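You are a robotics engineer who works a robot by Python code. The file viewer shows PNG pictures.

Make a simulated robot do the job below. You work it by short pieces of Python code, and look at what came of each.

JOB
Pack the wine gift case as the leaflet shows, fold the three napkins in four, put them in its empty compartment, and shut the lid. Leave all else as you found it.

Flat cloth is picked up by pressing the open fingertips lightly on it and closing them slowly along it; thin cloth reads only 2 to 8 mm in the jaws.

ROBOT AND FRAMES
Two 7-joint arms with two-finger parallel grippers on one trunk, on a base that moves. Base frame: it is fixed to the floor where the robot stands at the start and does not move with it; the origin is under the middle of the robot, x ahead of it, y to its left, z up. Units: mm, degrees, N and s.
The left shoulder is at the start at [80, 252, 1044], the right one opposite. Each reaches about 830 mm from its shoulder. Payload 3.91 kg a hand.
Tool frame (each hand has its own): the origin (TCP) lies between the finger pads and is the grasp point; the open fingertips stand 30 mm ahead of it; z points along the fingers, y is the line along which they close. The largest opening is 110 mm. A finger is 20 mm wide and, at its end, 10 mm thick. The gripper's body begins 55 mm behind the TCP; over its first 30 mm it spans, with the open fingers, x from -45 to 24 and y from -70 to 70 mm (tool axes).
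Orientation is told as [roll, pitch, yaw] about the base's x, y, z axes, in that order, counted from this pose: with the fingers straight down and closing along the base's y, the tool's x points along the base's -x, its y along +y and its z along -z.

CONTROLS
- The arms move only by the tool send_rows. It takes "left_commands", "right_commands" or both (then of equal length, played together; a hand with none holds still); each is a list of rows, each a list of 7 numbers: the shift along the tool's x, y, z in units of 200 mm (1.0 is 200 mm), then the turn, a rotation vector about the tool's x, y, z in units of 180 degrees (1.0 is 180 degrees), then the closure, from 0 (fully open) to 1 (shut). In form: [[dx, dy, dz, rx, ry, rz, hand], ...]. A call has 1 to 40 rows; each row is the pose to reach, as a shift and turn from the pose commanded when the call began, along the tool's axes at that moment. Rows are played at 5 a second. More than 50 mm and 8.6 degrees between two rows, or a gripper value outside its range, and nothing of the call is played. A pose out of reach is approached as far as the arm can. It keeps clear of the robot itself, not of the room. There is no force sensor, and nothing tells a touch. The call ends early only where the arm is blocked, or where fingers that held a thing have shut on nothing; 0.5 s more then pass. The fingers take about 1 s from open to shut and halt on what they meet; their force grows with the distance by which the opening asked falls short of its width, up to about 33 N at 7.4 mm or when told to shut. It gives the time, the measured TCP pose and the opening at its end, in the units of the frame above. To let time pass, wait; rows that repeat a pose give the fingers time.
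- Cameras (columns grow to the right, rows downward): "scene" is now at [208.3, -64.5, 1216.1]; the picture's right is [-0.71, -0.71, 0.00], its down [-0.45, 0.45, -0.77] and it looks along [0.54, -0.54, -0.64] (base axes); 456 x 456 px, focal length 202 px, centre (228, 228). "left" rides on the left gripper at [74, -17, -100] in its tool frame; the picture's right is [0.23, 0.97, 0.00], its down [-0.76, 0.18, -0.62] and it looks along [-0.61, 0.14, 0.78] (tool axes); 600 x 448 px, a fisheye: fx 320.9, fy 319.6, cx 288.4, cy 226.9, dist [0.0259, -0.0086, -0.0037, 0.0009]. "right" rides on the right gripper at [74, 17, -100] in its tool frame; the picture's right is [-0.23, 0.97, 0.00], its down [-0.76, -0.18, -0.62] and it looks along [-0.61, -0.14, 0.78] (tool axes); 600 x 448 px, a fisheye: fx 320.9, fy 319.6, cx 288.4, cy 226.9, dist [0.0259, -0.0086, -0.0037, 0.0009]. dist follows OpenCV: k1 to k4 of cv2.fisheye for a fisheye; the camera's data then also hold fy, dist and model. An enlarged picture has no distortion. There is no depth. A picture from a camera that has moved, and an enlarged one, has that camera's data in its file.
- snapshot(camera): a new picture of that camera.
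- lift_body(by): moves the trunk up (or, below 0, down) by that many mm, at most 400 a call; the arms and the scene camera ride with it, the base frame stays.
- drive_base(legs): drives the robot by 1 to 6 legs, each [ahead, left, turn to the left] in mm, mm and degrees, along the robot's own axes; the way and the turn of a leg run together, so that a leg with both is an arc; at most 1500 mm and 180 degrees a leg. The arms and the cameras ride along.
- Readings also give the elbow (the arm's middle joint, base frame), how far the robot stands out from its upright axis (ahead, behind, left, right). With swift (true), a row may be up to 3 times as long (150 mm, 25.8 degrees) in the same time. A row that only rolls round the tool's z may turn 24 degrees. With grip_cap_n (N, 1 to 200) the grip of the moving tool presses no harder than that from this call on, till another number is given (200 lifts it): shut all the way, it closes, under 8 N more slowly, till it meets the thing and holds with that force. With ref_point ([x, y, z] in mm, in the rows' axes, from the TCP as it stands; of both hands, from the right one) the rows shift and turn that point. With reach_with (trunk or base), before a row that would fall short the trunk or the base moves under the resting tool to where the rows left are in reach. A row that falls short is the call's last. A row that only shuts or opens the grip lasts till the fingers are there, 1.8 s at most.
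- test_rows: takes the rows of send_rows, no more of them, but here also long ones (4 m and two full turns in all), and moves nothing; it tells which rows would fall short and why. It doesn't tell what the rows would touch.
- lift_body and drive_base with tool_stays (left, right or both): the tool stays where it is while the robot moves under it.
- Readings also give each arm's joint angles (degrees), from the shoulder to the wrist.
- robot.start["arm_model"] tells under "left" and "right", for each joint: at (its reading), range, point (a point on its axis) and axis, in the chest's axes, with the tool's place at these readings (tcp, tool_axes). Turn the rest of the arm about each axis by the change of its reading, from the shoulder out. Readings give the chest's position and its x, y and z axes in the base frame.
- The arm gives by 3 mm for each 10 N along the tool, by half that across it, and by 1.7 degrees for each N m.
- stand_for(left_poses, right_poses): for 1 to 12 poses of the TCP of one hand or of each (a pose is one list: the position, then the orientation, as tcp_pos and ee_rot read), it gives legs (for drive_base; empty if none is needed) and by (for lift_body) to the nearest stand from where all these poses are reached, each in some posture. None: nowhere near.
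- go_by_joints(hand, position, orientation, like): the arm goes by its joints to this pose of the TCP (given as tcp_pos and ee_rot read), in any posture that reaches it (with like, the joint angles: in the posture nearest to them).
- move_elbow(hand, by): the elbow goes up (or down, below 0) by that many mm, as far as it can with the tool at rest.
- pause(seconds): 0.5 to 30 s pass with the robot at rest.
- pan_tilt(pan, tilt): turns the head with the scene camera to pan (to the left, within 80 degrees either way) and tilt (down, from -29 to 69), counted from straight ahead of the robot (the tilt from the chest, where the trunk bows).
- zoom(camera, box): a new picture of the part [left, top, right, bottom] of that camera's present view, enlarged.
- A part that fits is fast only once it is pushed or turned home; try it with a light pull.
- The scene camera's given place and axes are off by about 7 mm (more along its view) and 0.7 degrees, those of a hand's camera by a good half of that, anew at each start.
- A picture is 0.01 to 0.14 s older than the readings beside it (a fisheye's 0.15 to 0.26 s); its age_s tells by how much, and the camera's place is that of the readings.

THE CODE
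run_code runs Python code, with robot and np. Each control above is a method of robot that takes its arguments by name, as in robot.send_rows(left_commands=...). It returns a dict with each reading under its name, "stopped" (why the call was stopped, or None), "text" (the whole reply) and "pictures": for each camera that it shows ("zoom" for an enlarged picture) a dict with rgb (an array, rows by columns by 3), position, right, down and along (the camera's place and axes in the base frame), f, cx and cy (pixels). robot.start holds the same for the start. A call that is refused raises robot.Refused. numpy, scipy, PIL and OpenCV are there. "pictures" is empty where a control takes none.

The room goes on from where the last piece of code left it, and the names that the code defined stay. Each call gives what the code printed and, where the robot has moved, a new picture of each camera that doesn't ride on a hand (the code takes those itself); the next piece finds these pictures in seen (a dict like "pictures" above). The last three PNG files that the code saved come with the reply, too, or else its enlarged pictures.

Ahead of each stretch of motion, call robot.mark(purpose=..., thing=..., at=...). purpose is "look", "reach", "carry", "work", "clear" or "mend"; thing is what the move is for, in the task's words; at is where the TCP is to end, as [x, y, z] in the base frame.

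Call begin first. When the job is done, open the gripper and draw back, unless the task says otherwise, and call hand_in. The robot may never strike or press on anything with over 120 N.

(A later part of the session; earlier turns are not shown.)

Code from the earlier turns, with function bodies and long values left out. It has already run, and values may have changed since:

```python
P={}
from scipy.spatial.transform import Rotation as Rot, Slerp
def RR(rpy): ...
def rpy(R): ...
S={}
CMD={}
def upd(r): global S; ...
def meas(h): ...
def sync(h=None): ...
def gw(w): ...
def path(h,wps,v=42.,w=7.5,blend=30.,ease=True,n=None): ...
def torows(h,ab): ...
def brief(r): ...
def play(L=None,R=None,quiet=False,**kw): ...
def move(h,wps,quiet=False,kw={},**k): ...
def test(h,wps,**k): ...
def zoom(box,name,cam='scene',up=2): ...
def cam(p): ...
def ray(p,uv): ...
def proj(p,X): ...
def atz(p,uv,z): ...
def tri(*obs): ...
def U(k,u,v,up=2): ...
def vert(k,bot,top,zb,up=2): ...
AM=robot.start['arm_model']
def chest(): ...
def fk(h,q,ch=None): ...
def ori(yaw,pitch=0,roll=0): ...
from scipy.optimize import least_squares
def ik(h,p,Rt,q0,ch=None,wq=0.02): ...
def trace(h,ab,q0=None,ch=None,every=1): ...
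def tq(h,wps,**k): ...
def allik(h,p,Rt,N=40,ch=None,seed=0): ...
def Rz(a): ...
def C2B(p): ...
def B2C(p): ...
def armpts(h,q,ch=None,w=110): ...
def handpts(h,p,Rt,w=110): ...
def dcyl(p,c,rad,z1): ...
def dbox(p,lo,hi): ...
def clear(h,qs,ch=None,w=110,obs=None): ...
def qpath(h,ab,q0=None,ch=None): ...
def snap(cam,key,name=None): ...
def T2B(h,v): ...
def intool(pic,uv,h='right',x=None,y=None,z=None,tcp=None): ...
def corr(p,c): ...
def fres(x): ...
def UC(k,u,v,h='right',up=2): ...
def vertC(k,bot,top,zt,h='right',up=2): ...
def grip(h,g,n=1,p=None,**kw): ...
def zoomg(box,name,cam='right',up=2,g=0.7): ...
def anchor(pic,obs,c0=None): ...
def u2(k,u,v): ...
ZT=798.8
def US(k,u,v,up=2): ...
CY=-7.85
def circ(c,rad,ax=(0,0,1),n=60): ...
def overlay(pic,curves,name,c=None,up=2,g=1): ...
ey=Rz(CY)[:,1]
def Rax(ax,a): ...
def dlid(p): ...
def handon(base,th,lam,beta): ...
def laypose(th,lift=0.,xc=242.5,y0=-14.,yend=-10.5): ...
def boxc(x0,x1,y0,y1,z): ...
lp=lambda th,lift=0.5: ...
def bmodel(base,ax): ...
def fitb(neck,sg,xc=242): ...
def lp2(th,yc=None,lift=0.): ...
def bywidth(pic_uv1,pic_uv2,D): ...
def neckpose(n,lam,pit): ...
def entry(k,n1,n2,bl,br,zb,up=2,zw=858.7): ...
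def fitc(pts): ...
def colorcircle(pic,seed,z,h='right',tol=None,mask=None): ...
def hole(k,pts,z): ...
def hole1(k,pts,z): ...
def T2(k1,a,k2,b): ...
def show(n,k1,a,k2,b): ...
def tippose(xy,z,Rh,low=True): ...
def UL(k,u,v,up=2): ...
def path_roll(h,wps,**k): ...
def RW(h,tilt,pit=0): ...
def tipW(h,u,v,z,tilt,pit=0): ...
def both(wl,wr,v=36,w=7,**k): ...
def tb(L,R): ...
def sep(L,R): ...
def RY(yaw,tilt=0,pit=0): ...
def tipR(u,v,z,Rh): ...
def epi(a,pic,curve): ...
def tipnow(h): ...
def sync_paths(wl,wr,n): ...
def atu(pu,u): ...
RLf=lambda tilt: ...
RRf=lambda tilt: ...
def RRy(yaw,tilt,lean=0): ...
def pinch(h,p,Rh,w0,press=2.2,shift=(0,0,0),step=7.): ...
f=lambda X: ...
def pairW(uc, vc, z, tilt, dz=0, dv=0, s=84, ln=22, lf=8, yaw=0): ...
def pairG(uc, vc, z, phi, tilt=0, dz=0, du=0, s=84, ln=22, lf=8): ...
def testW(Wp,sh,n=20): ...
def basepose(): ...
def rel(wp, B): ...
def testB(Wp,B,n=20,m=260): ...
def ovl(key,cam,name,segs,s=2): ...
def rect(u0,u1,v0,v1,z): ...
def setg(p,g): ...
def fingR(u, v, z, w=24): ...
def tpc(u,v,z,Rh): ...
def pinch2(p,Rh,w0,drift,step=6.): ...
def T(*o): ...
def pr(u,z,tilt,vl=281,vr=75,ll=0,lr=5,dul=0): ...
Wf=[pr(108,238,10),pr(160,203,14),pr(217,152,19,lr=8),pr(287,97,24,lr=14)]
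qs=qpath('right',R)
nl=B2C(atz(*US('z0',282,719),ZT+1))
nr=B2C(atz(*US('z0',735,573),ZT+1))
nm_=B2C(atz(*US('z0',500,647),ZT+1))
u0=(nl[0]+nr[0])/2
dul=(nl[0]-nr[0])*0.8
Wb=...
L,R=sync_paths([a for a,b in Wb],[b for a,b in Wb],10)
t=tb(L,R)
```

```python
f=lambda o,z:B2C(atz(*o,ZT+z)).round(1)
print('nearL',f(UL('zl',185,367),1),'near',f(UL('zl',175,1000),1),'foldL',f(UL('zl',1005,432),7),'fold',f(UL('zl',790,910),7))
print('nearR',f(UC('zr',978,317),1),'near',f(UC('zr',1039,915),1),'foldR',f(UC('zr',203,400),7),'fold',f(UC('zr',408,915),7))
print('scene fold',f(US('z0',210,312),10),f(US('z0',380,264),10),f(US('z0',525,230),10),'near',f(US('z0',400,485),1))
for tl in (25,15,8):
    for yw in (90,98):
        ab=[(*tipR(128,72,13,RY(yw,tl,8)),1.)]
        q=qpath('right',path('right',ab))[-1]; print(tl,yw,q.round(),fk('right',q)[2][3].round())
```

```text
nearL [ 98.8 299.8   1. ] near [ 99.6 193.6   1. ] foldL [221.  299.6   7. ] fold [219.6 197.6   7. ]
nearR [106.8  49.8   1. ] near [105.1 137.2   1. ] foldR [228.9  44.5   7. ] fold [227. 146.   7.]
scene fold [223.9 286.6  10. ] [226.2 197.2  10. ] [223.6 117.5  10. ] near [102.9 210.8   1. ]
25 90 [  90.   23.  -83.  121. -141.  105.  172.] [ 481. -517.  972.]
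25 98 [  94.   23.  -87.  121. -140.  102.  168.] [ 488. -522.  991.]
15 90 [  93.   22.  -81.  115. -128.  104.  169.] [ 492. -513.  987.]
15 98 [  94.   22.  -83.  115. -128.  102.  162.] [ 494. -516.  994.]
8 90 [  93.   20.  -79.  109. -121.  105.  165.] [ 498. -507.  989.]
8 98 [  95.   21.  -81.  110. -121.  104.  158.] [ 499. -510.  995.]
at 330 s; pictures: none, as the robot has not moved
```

```python
def family(h,p,Rt,q0,j1s):
    rg=np.array(AM[h]['range'])
    for j1 in j1s:
        def f(x):
            a,b,_=fk(h,np.r_[j1,x]); return np.r_[a-p,Rot.from_matrix(Rt@b.T).as_rotvec()*200]
        s=least_squares(f,np.array(q0[1:],float),max_nfev=60); q=np.r_[j1,s.x]; q0=q
        print(q.round(),round(np.linalg.norm(s.fun),1),'elb',fk(h,q)[2][3].round(),'OK' if np.all((q>=rg[:,0])&(q<=rg[:,1])) else 'limit')
q0=S['right_joint angles']
for tl,yw in ((25,90),(12,96)):
    print(tl,yw); family('right',*tipR(131,72,12,RY(yw,tl,8)),q0,[95,105,115,125,135,145])
print('far pinch'); family('right',*tipR(215,175,2,ori(CY+180,-8)),[110,20,-100,95,-100,90,70],[100,110,120,130])
print('compartment'); family('right',*pairG(142,-99,22,-90,-5)[1][:2],[110,20,-100,95,-100,90,120],[100,110,120,130])
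print('drag start'); family('right',*pairG(-56,-99,130,-90)[1][:2],[110,20,-100,135,-100,90,150],[110,120,130,140,150])
```

```text
25 90
[  95.   23.  -88.  120. -138.  101.  176.] 0.0 elb [ 491. -521.  996.] limit
[ 105.   23.  -98.  120. -132.   94.  183.] 0.0 elb [ 508. -524. 1043.] limit
[ 115.   20. -108.  120. -127.   86.  189.] 0.0 elb [ 522. -517. 1093.] limit
[ 125.   16. -118.  120. -122.   77.  195.] 0.0 elb [ 533. -498. 1145.] limit
[ 135.   10. -128.  120. -118.   66.  202.] 0.0 elb [ 539. -465. 1198.] limit
[ 145.    1. -138.  120. -114.   53.  209.] 0.0 elb [ 538. -413. 1250.] limit
12 96
[  95.   21.  -82.  112. -125.  102.  162.] 0.0 elb [ 497. -513.  997.] OK
[ 105.   22.  -93.  112. -118.   94.  168.] 0.0 elb [ 511. -519. 1045.] OK
[ 115.   20. -104.  112. -112.   85.  172.] 0.0 elb [ 523. -515. 1095.] OK
[ 125.   17. -115.  112. -106.   74.  175.] 0.0 elb [ 531. -500. 1146.] limit
[ 135.   11. -125.  112. -100.   63.  178.] 0.0 elb [ 536. -471. 1199.] limit
[ 145.    3. -137.  112.  -93.   49.  180.] 0.0 elb [ 536. -422. 1251.] limit
far pinch
[ 100.   -3.  -79.   61. -105.   96.   54.] 0.0 elb [ 556. -382. 1022.] OK
[110.  -3. -96.  61. -88.  85.  55.] 0.0 elb [ 566. -388. 1069.] OK
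[ 120.   -6. -114.   61.  -69.   75.   53.] 0.0 elb [ 571. -375. 1118.] OK
[ 130.  -12. -134.   61.  -45.   64.   46.] 0.0 elb [ 570. -341. 1165.] OK
compartment
[100.  53. -79.  99. -92.  87. 127.] 0.0 elb [ 377. -638. 1055.] OK
[110.  53. -93.  99. -87.  81. 127.] 0.0 elb [ 382. -641. 1086.] OK
[ 120.   52. -107.   99.  -82.   74.  126.] 0.0 elb [ 389. -639. 1119.] OK
[ 130.   49. -121.   99.  -75.   67.  125.] 0.0 elb [ 398. -632. 1153.] OK
drag start
[110.  85. -75. 145. -80.  88. 141.] 0.0 elb [ 201. -672. 1120.] limit
[120.  85. -85. 145. -80.  87. 141.] 0.0 elb [ 201. -672. 1124.] limit
[130.  85. -95. 145. -79.  87. 141.] 0.0 elb [ 200. -672. 1129.] limit
[ 140.   85. -106.  145.  -79.   86.  141.] 0.0 elb [ 200. -672. 1133.] limit
[ 150.   85. -116.  145.  -79.   85.  141.] 0.0 elb [ 199. -672. 1138.] limit
at 330 s; pictures: none, as the robot has not moved
```

```python
def pq(ul,ur,z): return (*tipR(ul,280,z,RY(-90,25,0)),1.),(*tipR(ur,72,z,RY(95,11,8)),1.)
Wb=[pq(180,186,72),pq(214,221,102),pq(188,195,76),pq(149,156,36),pq(126,131,13)]
L,R=sync_paths([a for a,b in Wb],[b for a,b in Wb],13); t=tb(L,R); print(sep(L,R),t)
if 'every row' in t:
    robot.mark(purpose='work',thing='blue napkin',at=list(R[-1][0]))
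    r=play(L=L,R=R); print(tipnow('left'),tipnow('right'))
    P['z0']=zoom([100,180,280,360],'z0.png'); P['zl']=zoomg([160,50,420,310],'zl.png','left',g=0.7); P['zr']=zoomg([150,50,410,310],'zr.png','right',g=0.7)
```

```text
[208. 208. 208. 208. 208. 208. 208. 208. 208. 208. 208. 208. 208.] every row is in reach
t=333.4 stopped=None
 left: [673.  -58.3 838.5] [ 24.9  -0.1 -98. ] w=1.8 q=[ 117.3   35.4 -112.8  134.1   49.2  -83.4   24.3] elb=[ 704.1  225.8 1104. ]
 right: [ 656.7 -261.8  840.7] [-11.2   8.8  85.5] w=1.7 q=[  94.3   20.9  -81.3  111.6 -124.3  103.2  162.4] elb=[ 497.1 -511.1  994. ]
[126. 280.  13.] [131.  72.  13.]
at 333 s; pictures: scene, z0.png, zl.png, zr.png
```

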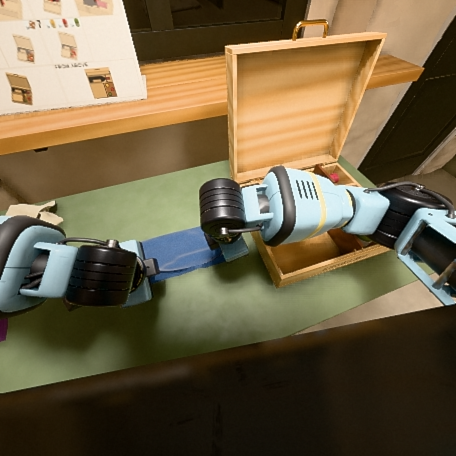

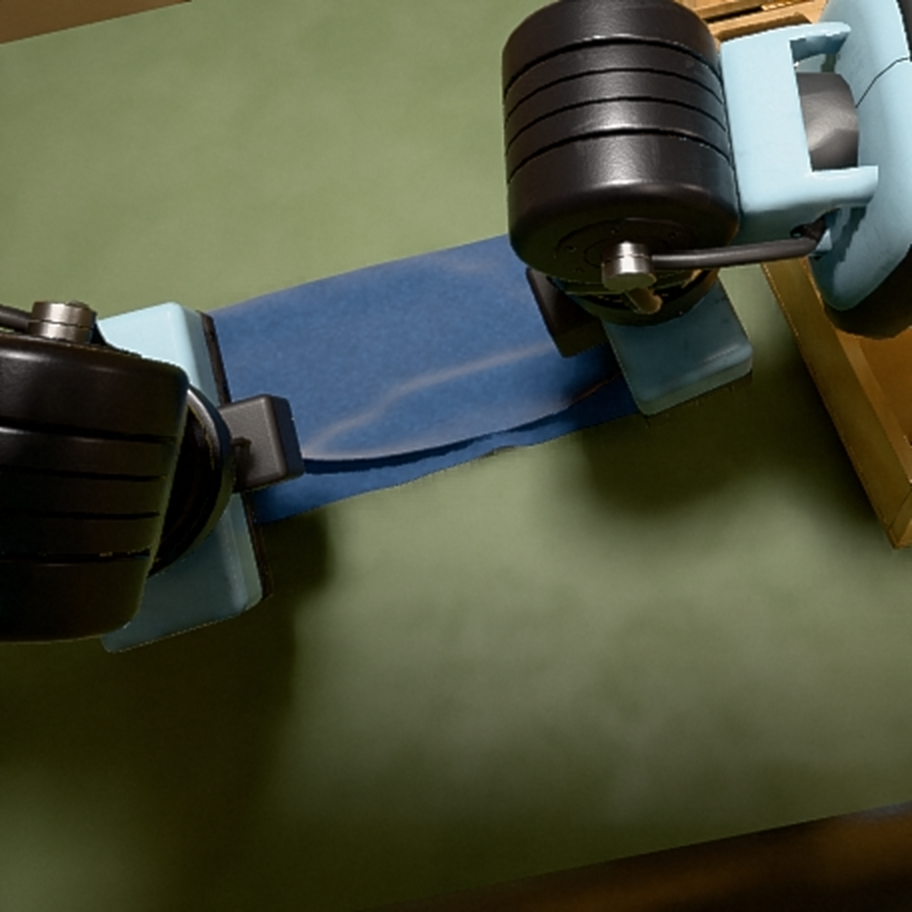

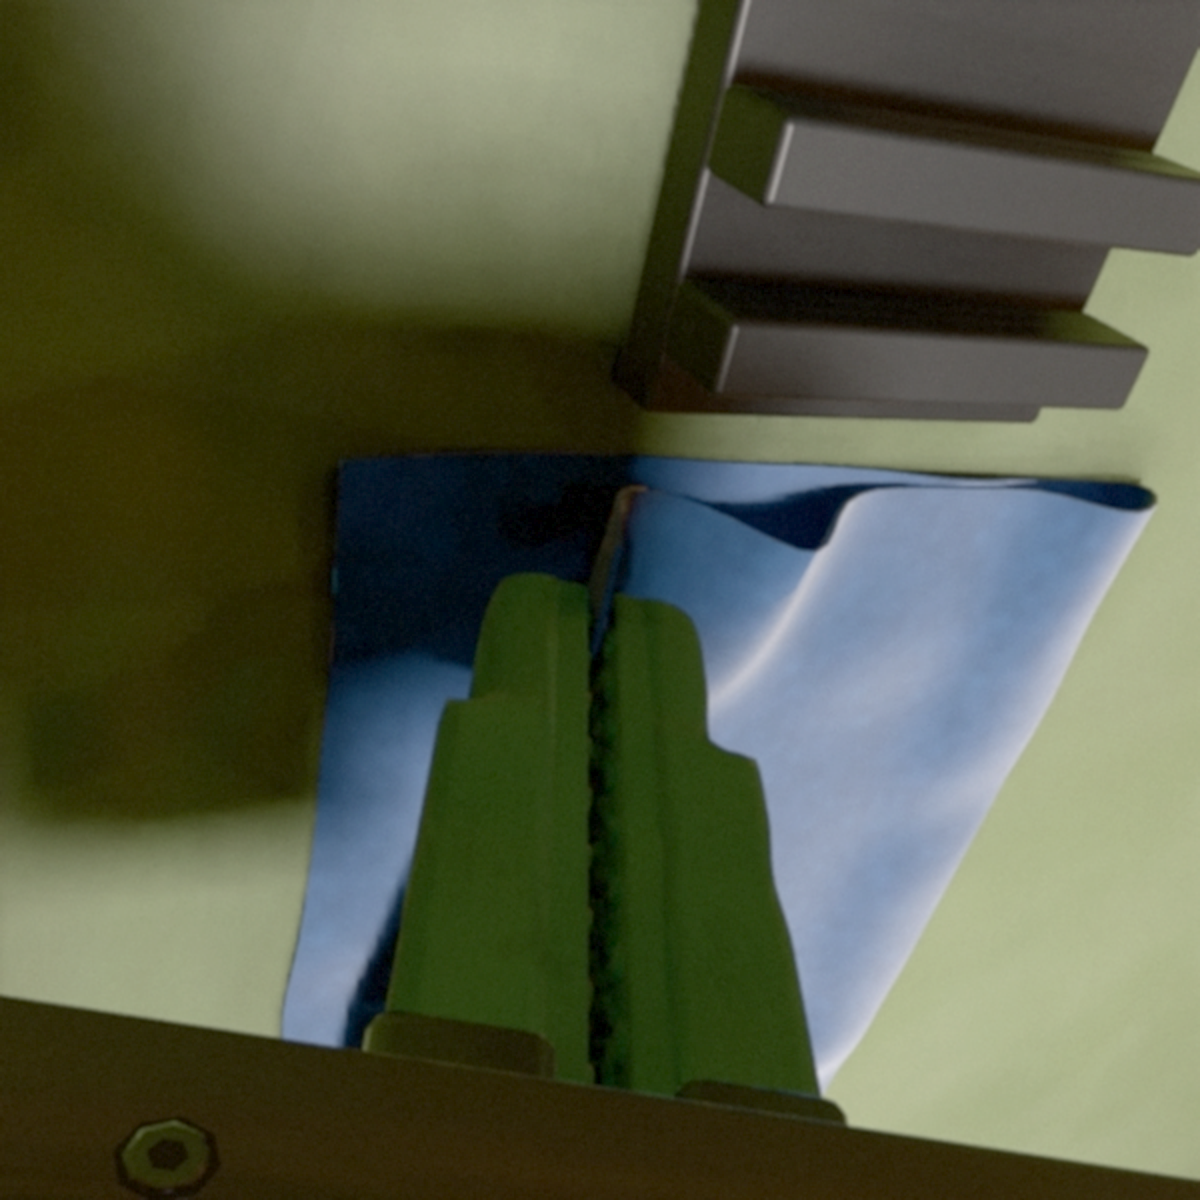

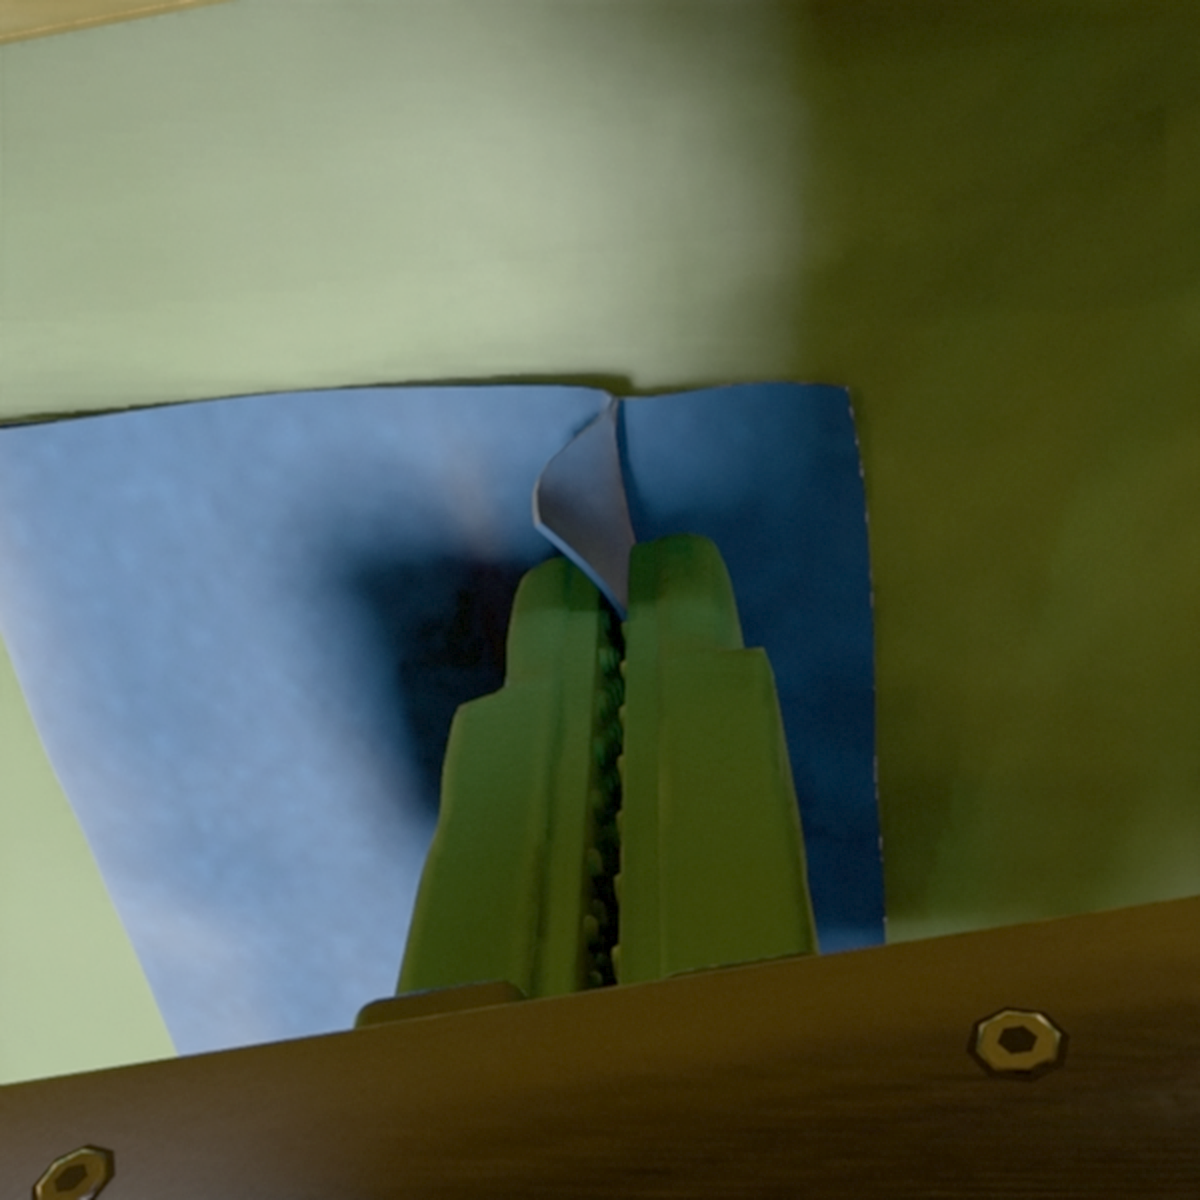

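```python
def release_fold(ul,ur,vl,vr,Rl,Rr,hl,hr):
    g1=gw(20); L=[];R=[]
    for du,z,w_ in ((-0.5,14.3,11),(-1.5,16,20),(-7,22,20),(-13,36,22)):
        L.append((*tipR(ul+du,vl,z,Rl),gw(w_))); R.append((*tipR(ur+du,vr,z,Rr),gw(w_)))
    save={h:dict(CMD[h]) for h in CMD}; CMD['left']=dict(zip('pRg',L[-1])); CMD['right']=dict(zip('pRg',R[-1]))
    L2,R2=both([(*tipR(ul-20,vl-18,62,RY(-76,20,-5)),gw(32)),hl],[(*tipR(ur-2,vr+14,62,RY(108,8,5)),gw(32)),hr],v=36,w=8,blend=15)
    CMD.update(save); return L+L2,R+R2
RN=ori(CY+2,-22); RF=ori(CY+182,-8)
L,R=release_fold(126,131,280,72,CMD['left']['R'],CMD['right']['R'],(*tipR(108,176,40,RN),gw(42)),(*tipR(214,176,52,RF),gw(42)))
t=tb(L,R); print(len(L),t); clear('right',qpath('right',R),w=30)
if 'every row' in t:
    robot.mark(purpose='work',thing='blue napkin',at=list(L[3][0])); r=play(L=L[:2],R=R[:2],quiet=True)
    robot.mark(purpose='reach',thing='blue napkin',at=list(L[-1][0])); r=play(L=L[2:],R=R[2:])
    P['zl']=zoomg([50,40,270,260],'zl.png','left',g=0.8); P['zl2']=zoomg([270,60,510,300],'zl2.png','left',g=0.8); P['zr']=zoomg([70,20,490,330],'zr.png','right',g=0.8)
```

```text
18 every row is in reach
{'lid': (76, 'cam', 12), 'case': (60, 'body', 0), 'table': (7, 'finger', 0)}
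t=337.7 stopped=None
 left: [ 641.9 -159.6  866.2] [  0.1 -22.2  -6. ] w=41.9 q=[ 104.8   17.9  -92.3  122.9   55.5 -100.9  113.2] elb=[ 705.9  124.9 1041. ]
 right: [ 762.7 -175.8  880.9] [  0.   -8.1 174.3] w=41.7 q=[107.2  -2.5 -81.3  63.7 -97.4  97.8  55. ] elb=[ 565.1 -390.1 1058.9]
at 338 s; pictures: scene, zl.png, zl2.png, zr.png
```

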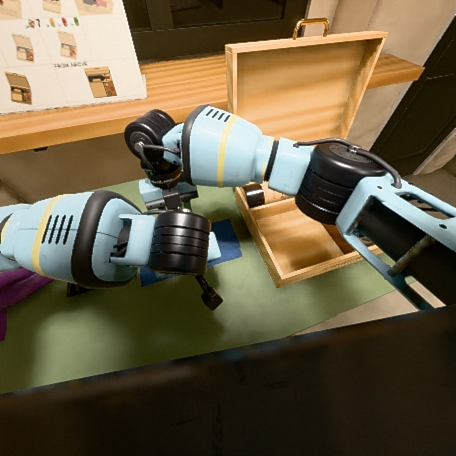

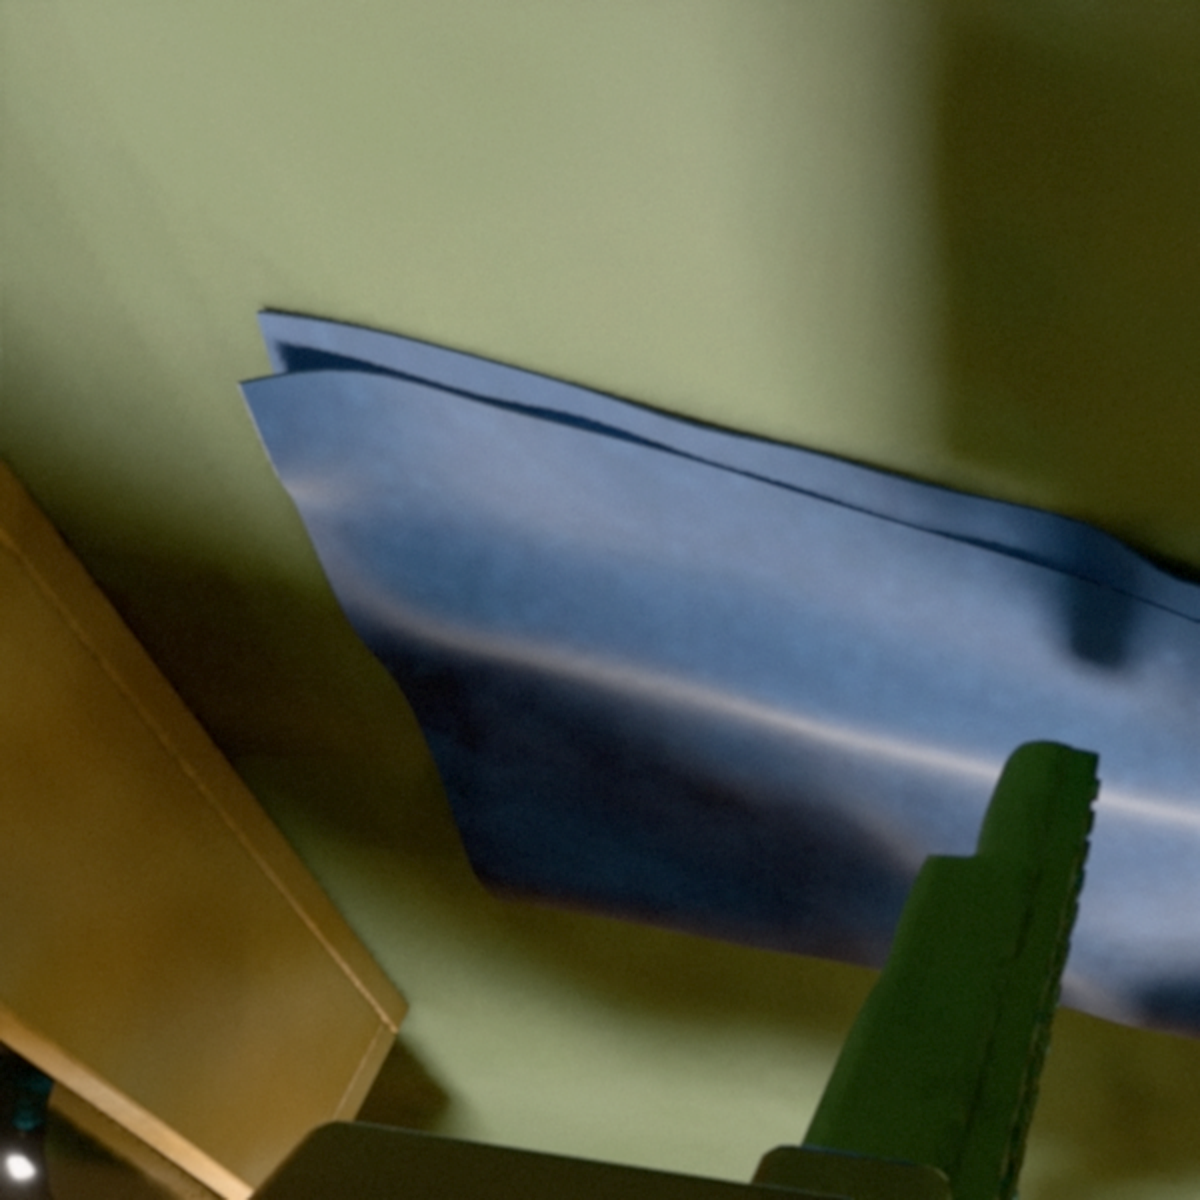

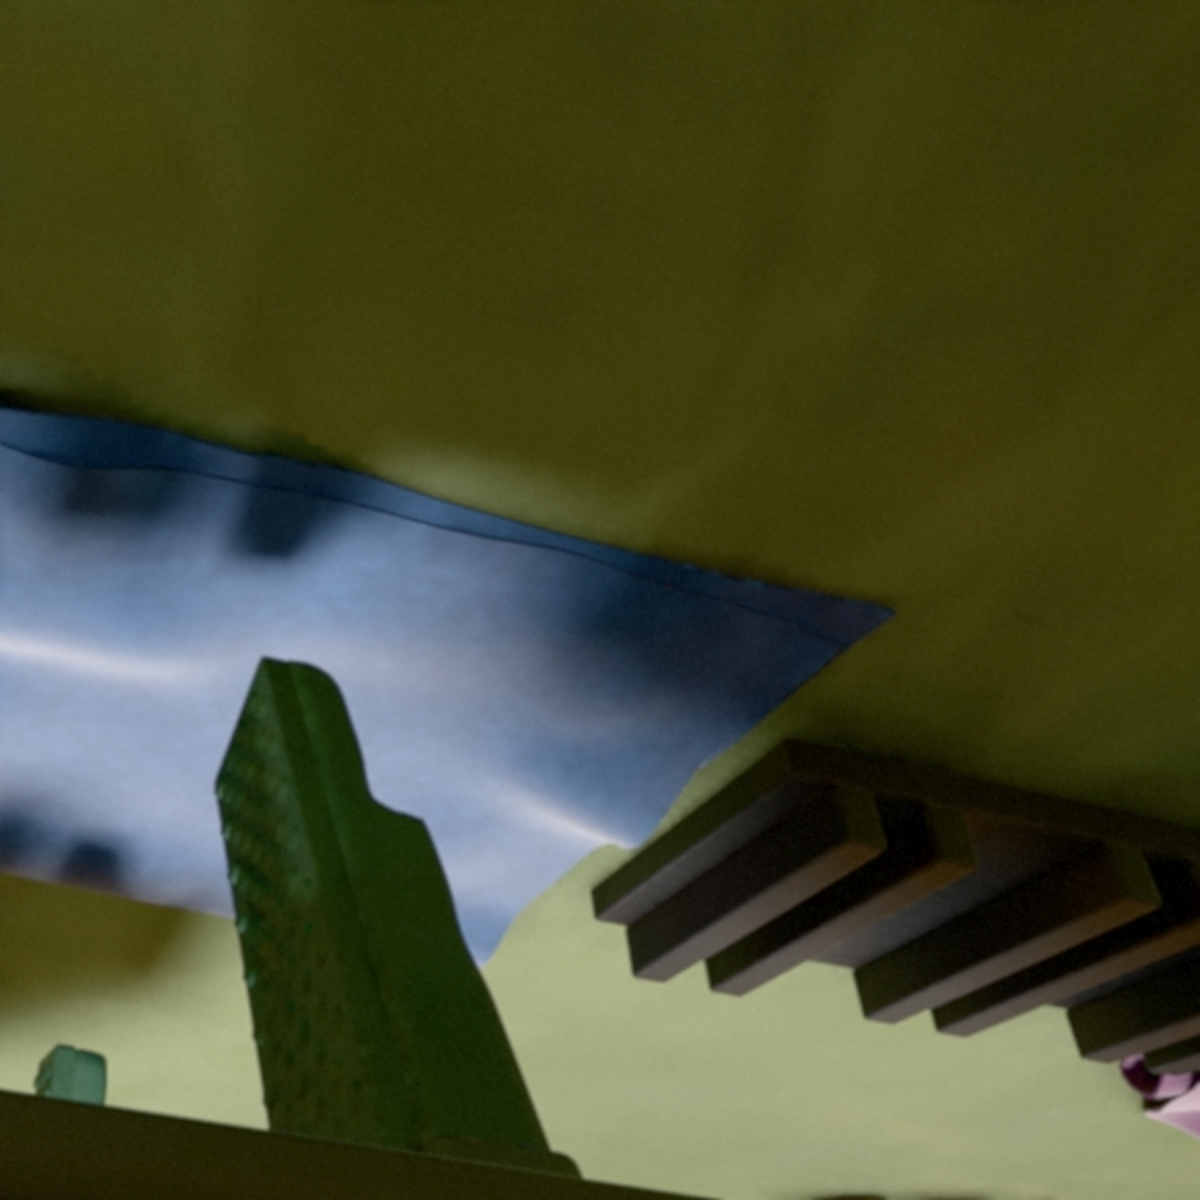

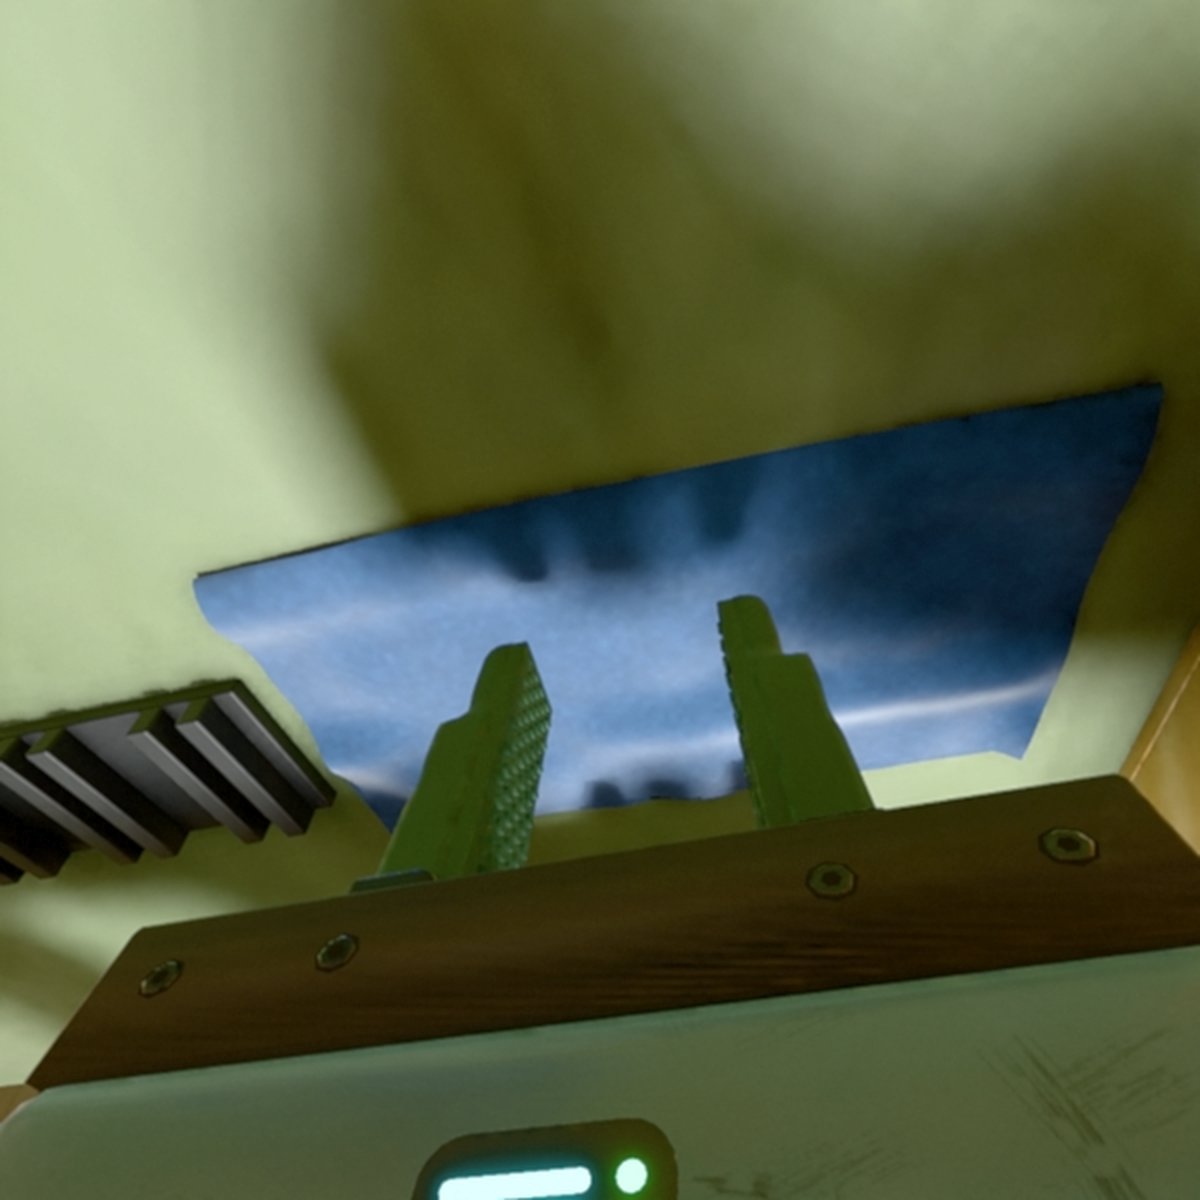

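```python
P['zl3']=zoomg([210,100,370,260],'zl3.png','left',g=0.55)
print('lowR',f(UL('zl',259,312),1.5),'topR',f(UL('zl',242,383),6),'lowL',f(UL('zl2',895,611),1),'topL',f(UL('zl2',845,646),2))
for k,uv in [('zl',(950,495)),('zl',(1090,525)),('zl',(1195,582)),('zl2',(100,420)),('zl2',(250,452)),('zl2',(340,470))]: print('low',f(UL(k,*uv),1))
for k,uv in [('zl',(950,537)),('zl',(1090,582)),('zl',(1195,620)),('zl2',(100,467)),('zl2',(250,484)),('zl2',(340,500))]: print('top',f(UL(k,*uv),2.5))
print('foldL',f(UC('zr',193,583),7),'foldR',f(UC('zr',1162,385),7),'mid',f(UC('zr',650,476),6))
```

```text
lowR [96.4 51.6  1.5] topR [103.1  48.9   6. ] lowL [ 97.4 296.7   1. ] topL [105.2 294.9   2. ]
low [ 97.4 130.3   1. ]
low [ 96.4 148.1   1. ]
low [101.2 162.9   1. ]
low [ 99.7 176.    1. ]
low [ 98.6 196.6   1. ]
low [ 97.8 209.2   1. ]
top [102.6 130.7   2.5]
top [104.2 149.2   2.5]
top [106.2 164.    2.5]
top [106.1 177.8   2.5]
top [102.6 198.1   2.5]
top [101.5 210.8   2.5]
foldL [231.4 297.2   7. ] foldR [233.3  44.5   7. ] mid [235.4 166.8   6. ]
at 338 s; pictures: zl3.png
```

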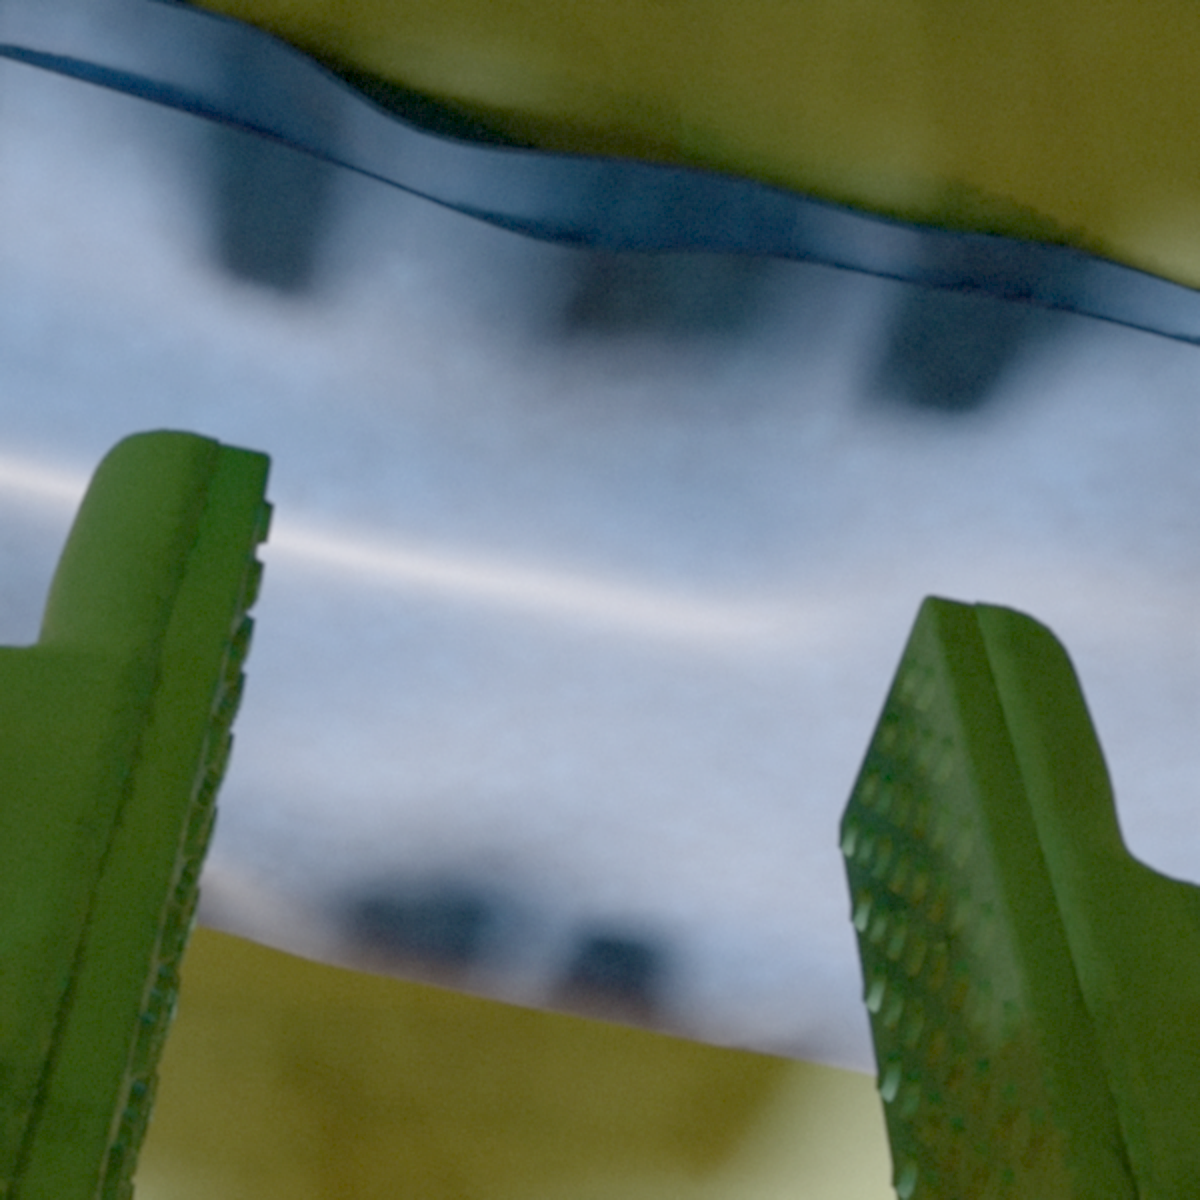

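```python
RN=ori(CY+1,-22); RF=ori(CY+181,-8); g0=gw(38)
pN=tpc(109,174,3.2,RN); pF=tpc(218,171.5,3.5,RF)
L,R=both([(pN,RN,g0)],[(pF,RF,g0)],v=18,w=6)
robot.mark(purpose='reach',thing='blue napkin',at=list(pN))
r=play(L=L,R=R)
for h in CMD: print(h,(meas(h)[0]-CMD[h]['p']).round(1))
P['zl3']=zoomg([215,105,365,255],'zl3.png','left',g=0.5); P['zr']=zoomg([160,60,400,300],'zr.png','right',g=0.6,up=1)
```

```text
t=339.1 stopped=None
 left: [ 642.8 -161.3  833.8] [  0.2 -22.1  -7.1] w=38.8 q=[101.9  18.  -95.3 120.9  50.8 -97.9 111.7] elb=[ 701.1  126.9 1024.1]
 right: [ 765.8 -181.4  833.8] [  0.1  -8.1 173.3] w=38.6 q=[103.5  -2.8 -83.7  60.6 -99.9  93.7  53.3] elb=[ 560.1 -387.1 1036.8]
left [-0.4  0.9  0.2]
right [-0.3 -0.   0.4]
at 339 s; pictures: scene, zl3.png, zr.png
```

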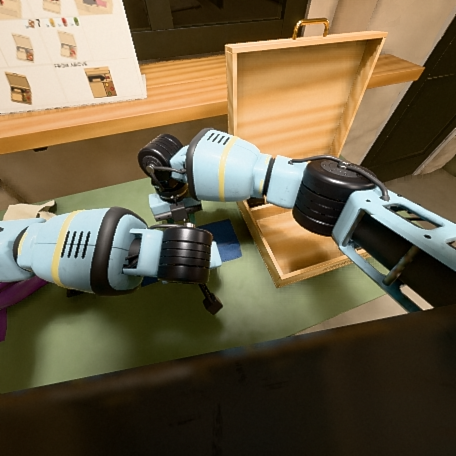

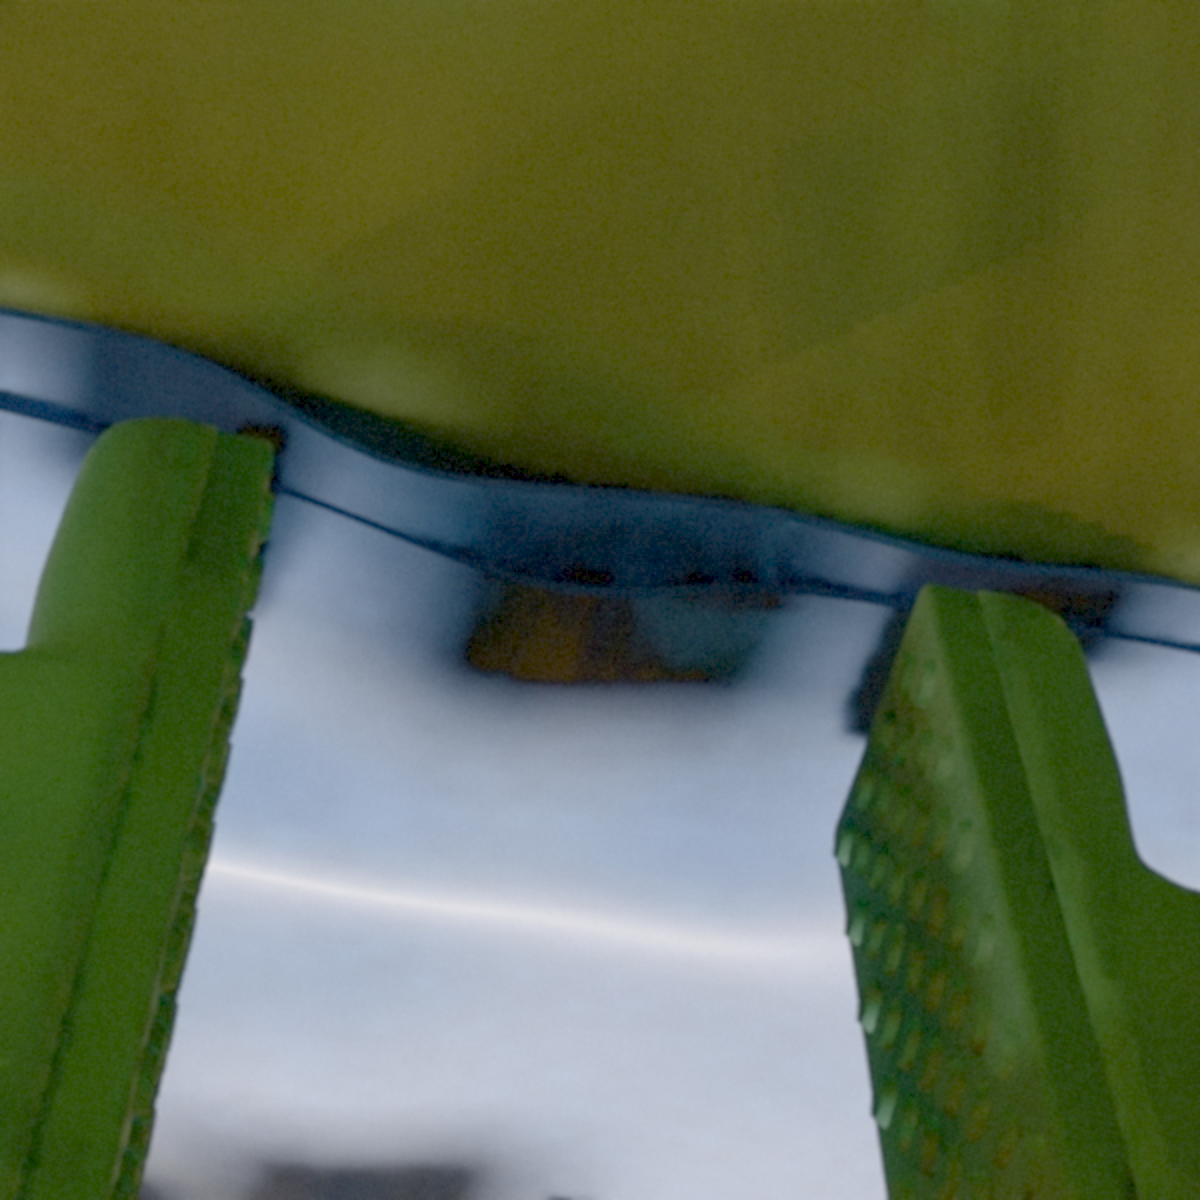

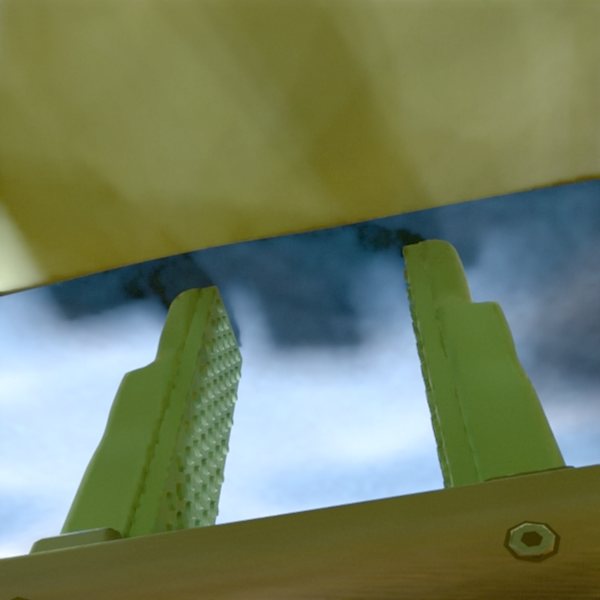

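```python
pN=tpc(110.4,173,-0.5,RN); pF=tpc(219,172,1.0,RF)
robot.mark(purpose='work',thing='blue napkin',at=list(pN))
r=play(L=[(pN,RN,g0)],R=[(pF,RF,g0)],quiet=True)
dl=(meas('left')[0]-pN)[2]; dr=(meas('right')[0]-pF)[2]; print(dl,dr)
P['zl3']=zoomg([215,105,365,255],'zl3.png','left',g=0.5,up=1)
if dl>1.0:
    pF=pF-[0,0,max(0,2.0-dr)]
    r=play(L=pinch2(pN,RN,38,ey),R=pinch2(pF,RF,38,ey))
    P['zl']=zoomg([245,125,345,225],'zl.png','left',g=0.45,up=2); P['zr']=zoomg([160,60,400,300],'zr.png','right',g=0.6,up=1)
```

```text
1.5384184288373035 2.5002269281521876
t=341.3 stopped=None
 left: [ 645.2 -155.7  831.4] [  0.  -22.2  -7.1] w=2.7 q=[101.5  19.3 -95.5 121.6  50.  -97.4 111.2] elb=[ 701.   134.8 1022. ]
 right: [ 768.3 -173.4  833.5] [  0.2  -7.8 173. ] w=2.9 q=[ 103.6   -4.4  -83.9   58.7 -100.1   93.3   53.3] elb=[ 562.1 -378.1 1037.9]
at 341 s; pictures: scene, zl3.png, zl.png, zr.png
```

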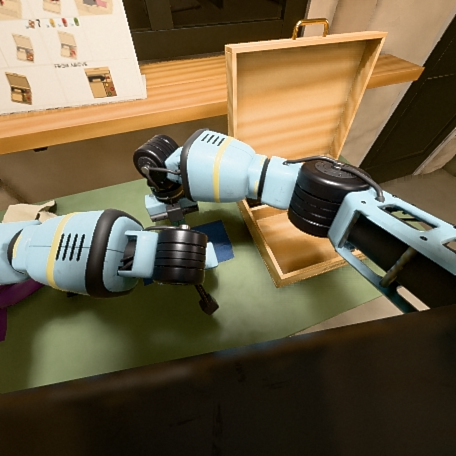

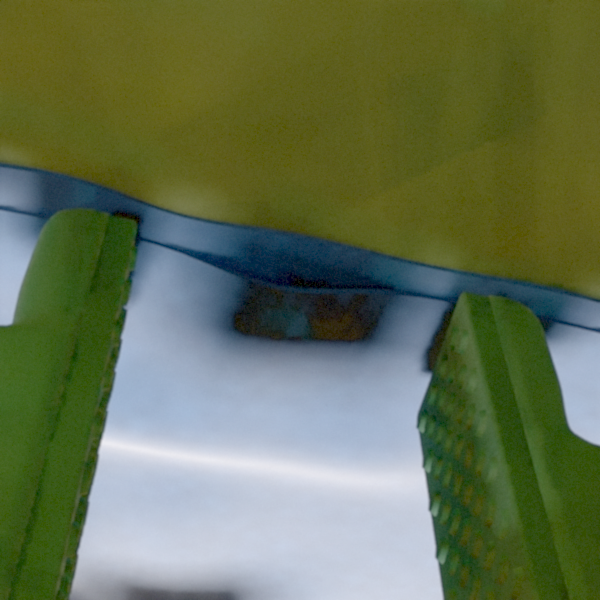

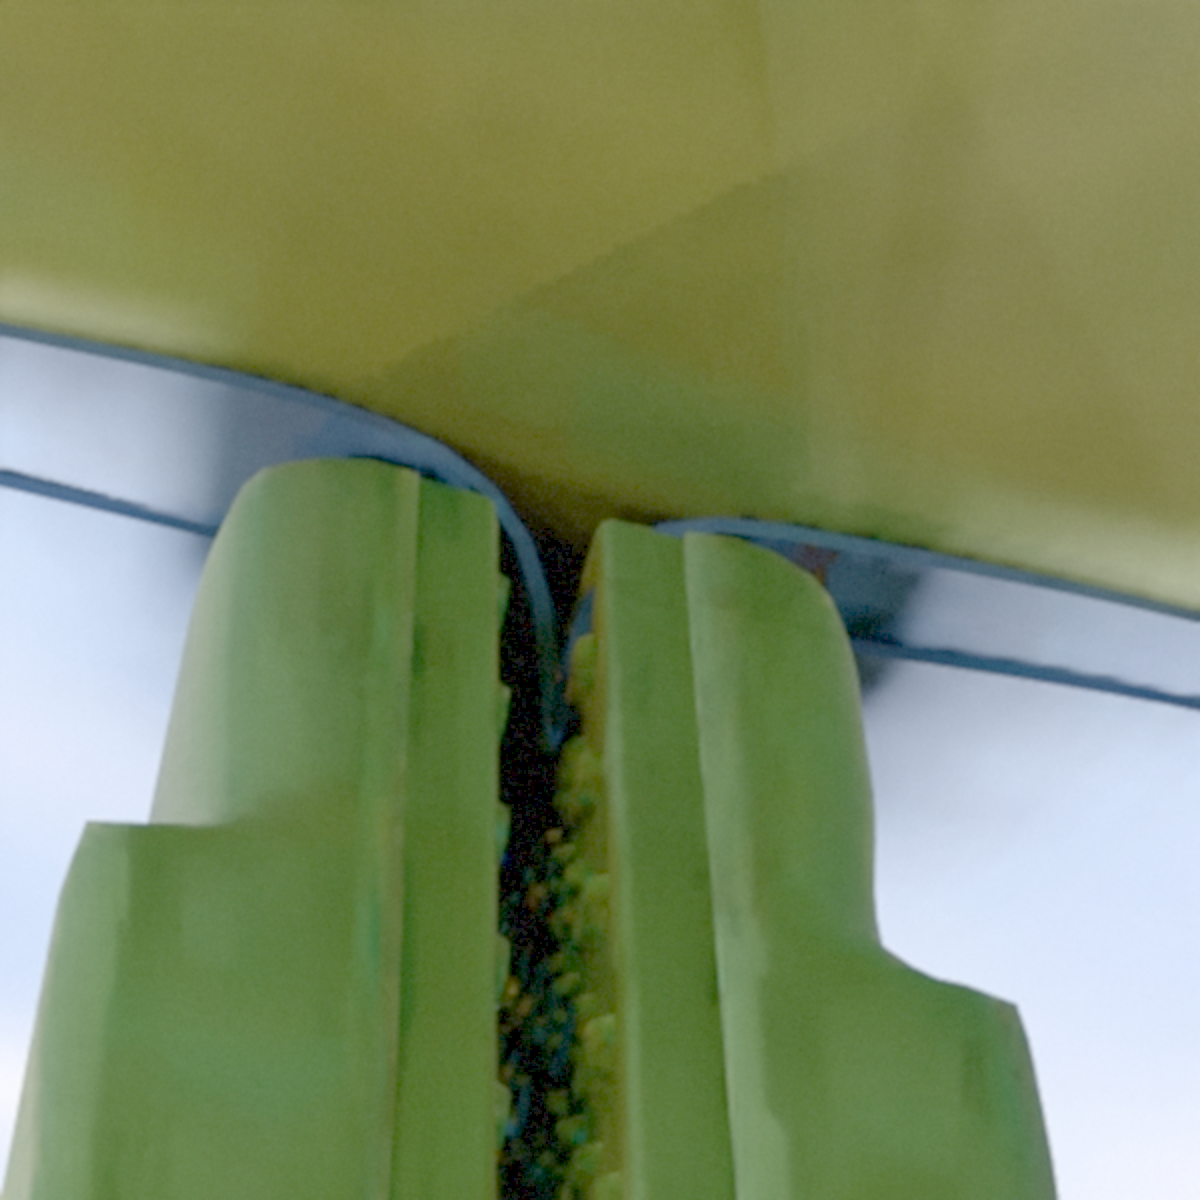

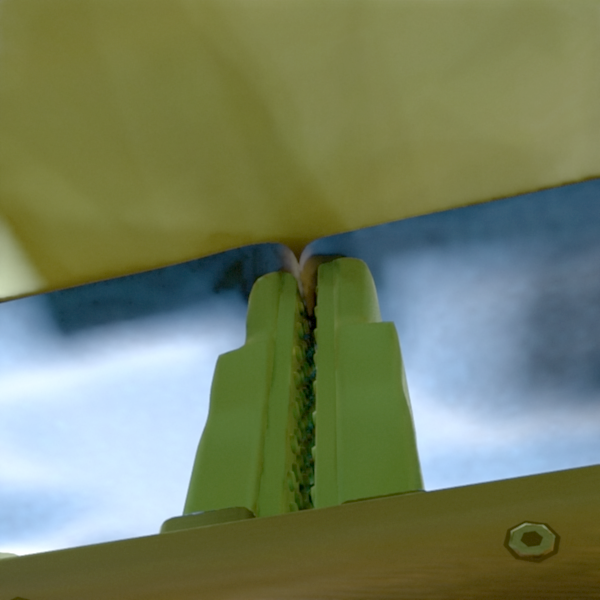

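```python
tl,tr=tipnow('left'),tipnow('right'); print(tl,tr)
wl=[(*tipR(tl[0]+1,tl[1],60,RN),1.0),(*tipR(tl[0]+1,tl[1]-2,140,RN),1.0)]; wr=[(*tipR(tr[0]-1,tr[1],60,RF),1.0),(*tipR(tr[0]-1,tr[1]-2,140,RF),1.0)]
L,R=sync_paths(wl,wr,9); t=tb(L,R); print(sep(L,R),t)
if 'every row' in t:
    robot.mark(purpose='work',thing='blue napkin',at=list(L[-1][0]))
    r=play(L=L,R=R)
    P['zl']=zoomg([190,30,390,230],'zl.png','left',g=0.6,up=2); P['zr']=zoomg([170,30,390,250],'zr.png','right',g=0.6,up=1)
```

```text
[110.4 181.1   3.2] [219.  180.1   2.4]
[108. 108. 107. 107. 107. 106. 106. 107. 107.] every row is in reach
t=343.7 stopped=None
 left: [ 645.5 -156.7  966.4] [  0.2 -22.2  -7.1] w=2.7 q=[122.1  18.6 -88.8 124.7  74.2 -99.5 113.8] elb=[ 714.1  127.  1139.9]
 right: [ 766.9 -174.   968.7] [  0.   -8.  173.4] w=2.8 q=[117.   -3.4 -80.   62.4 -89.1 102.8  56.7] elb=[ 569.9 -387.  1116.1]
at 345 s; pictures: scene, zl.png, zr.png
```

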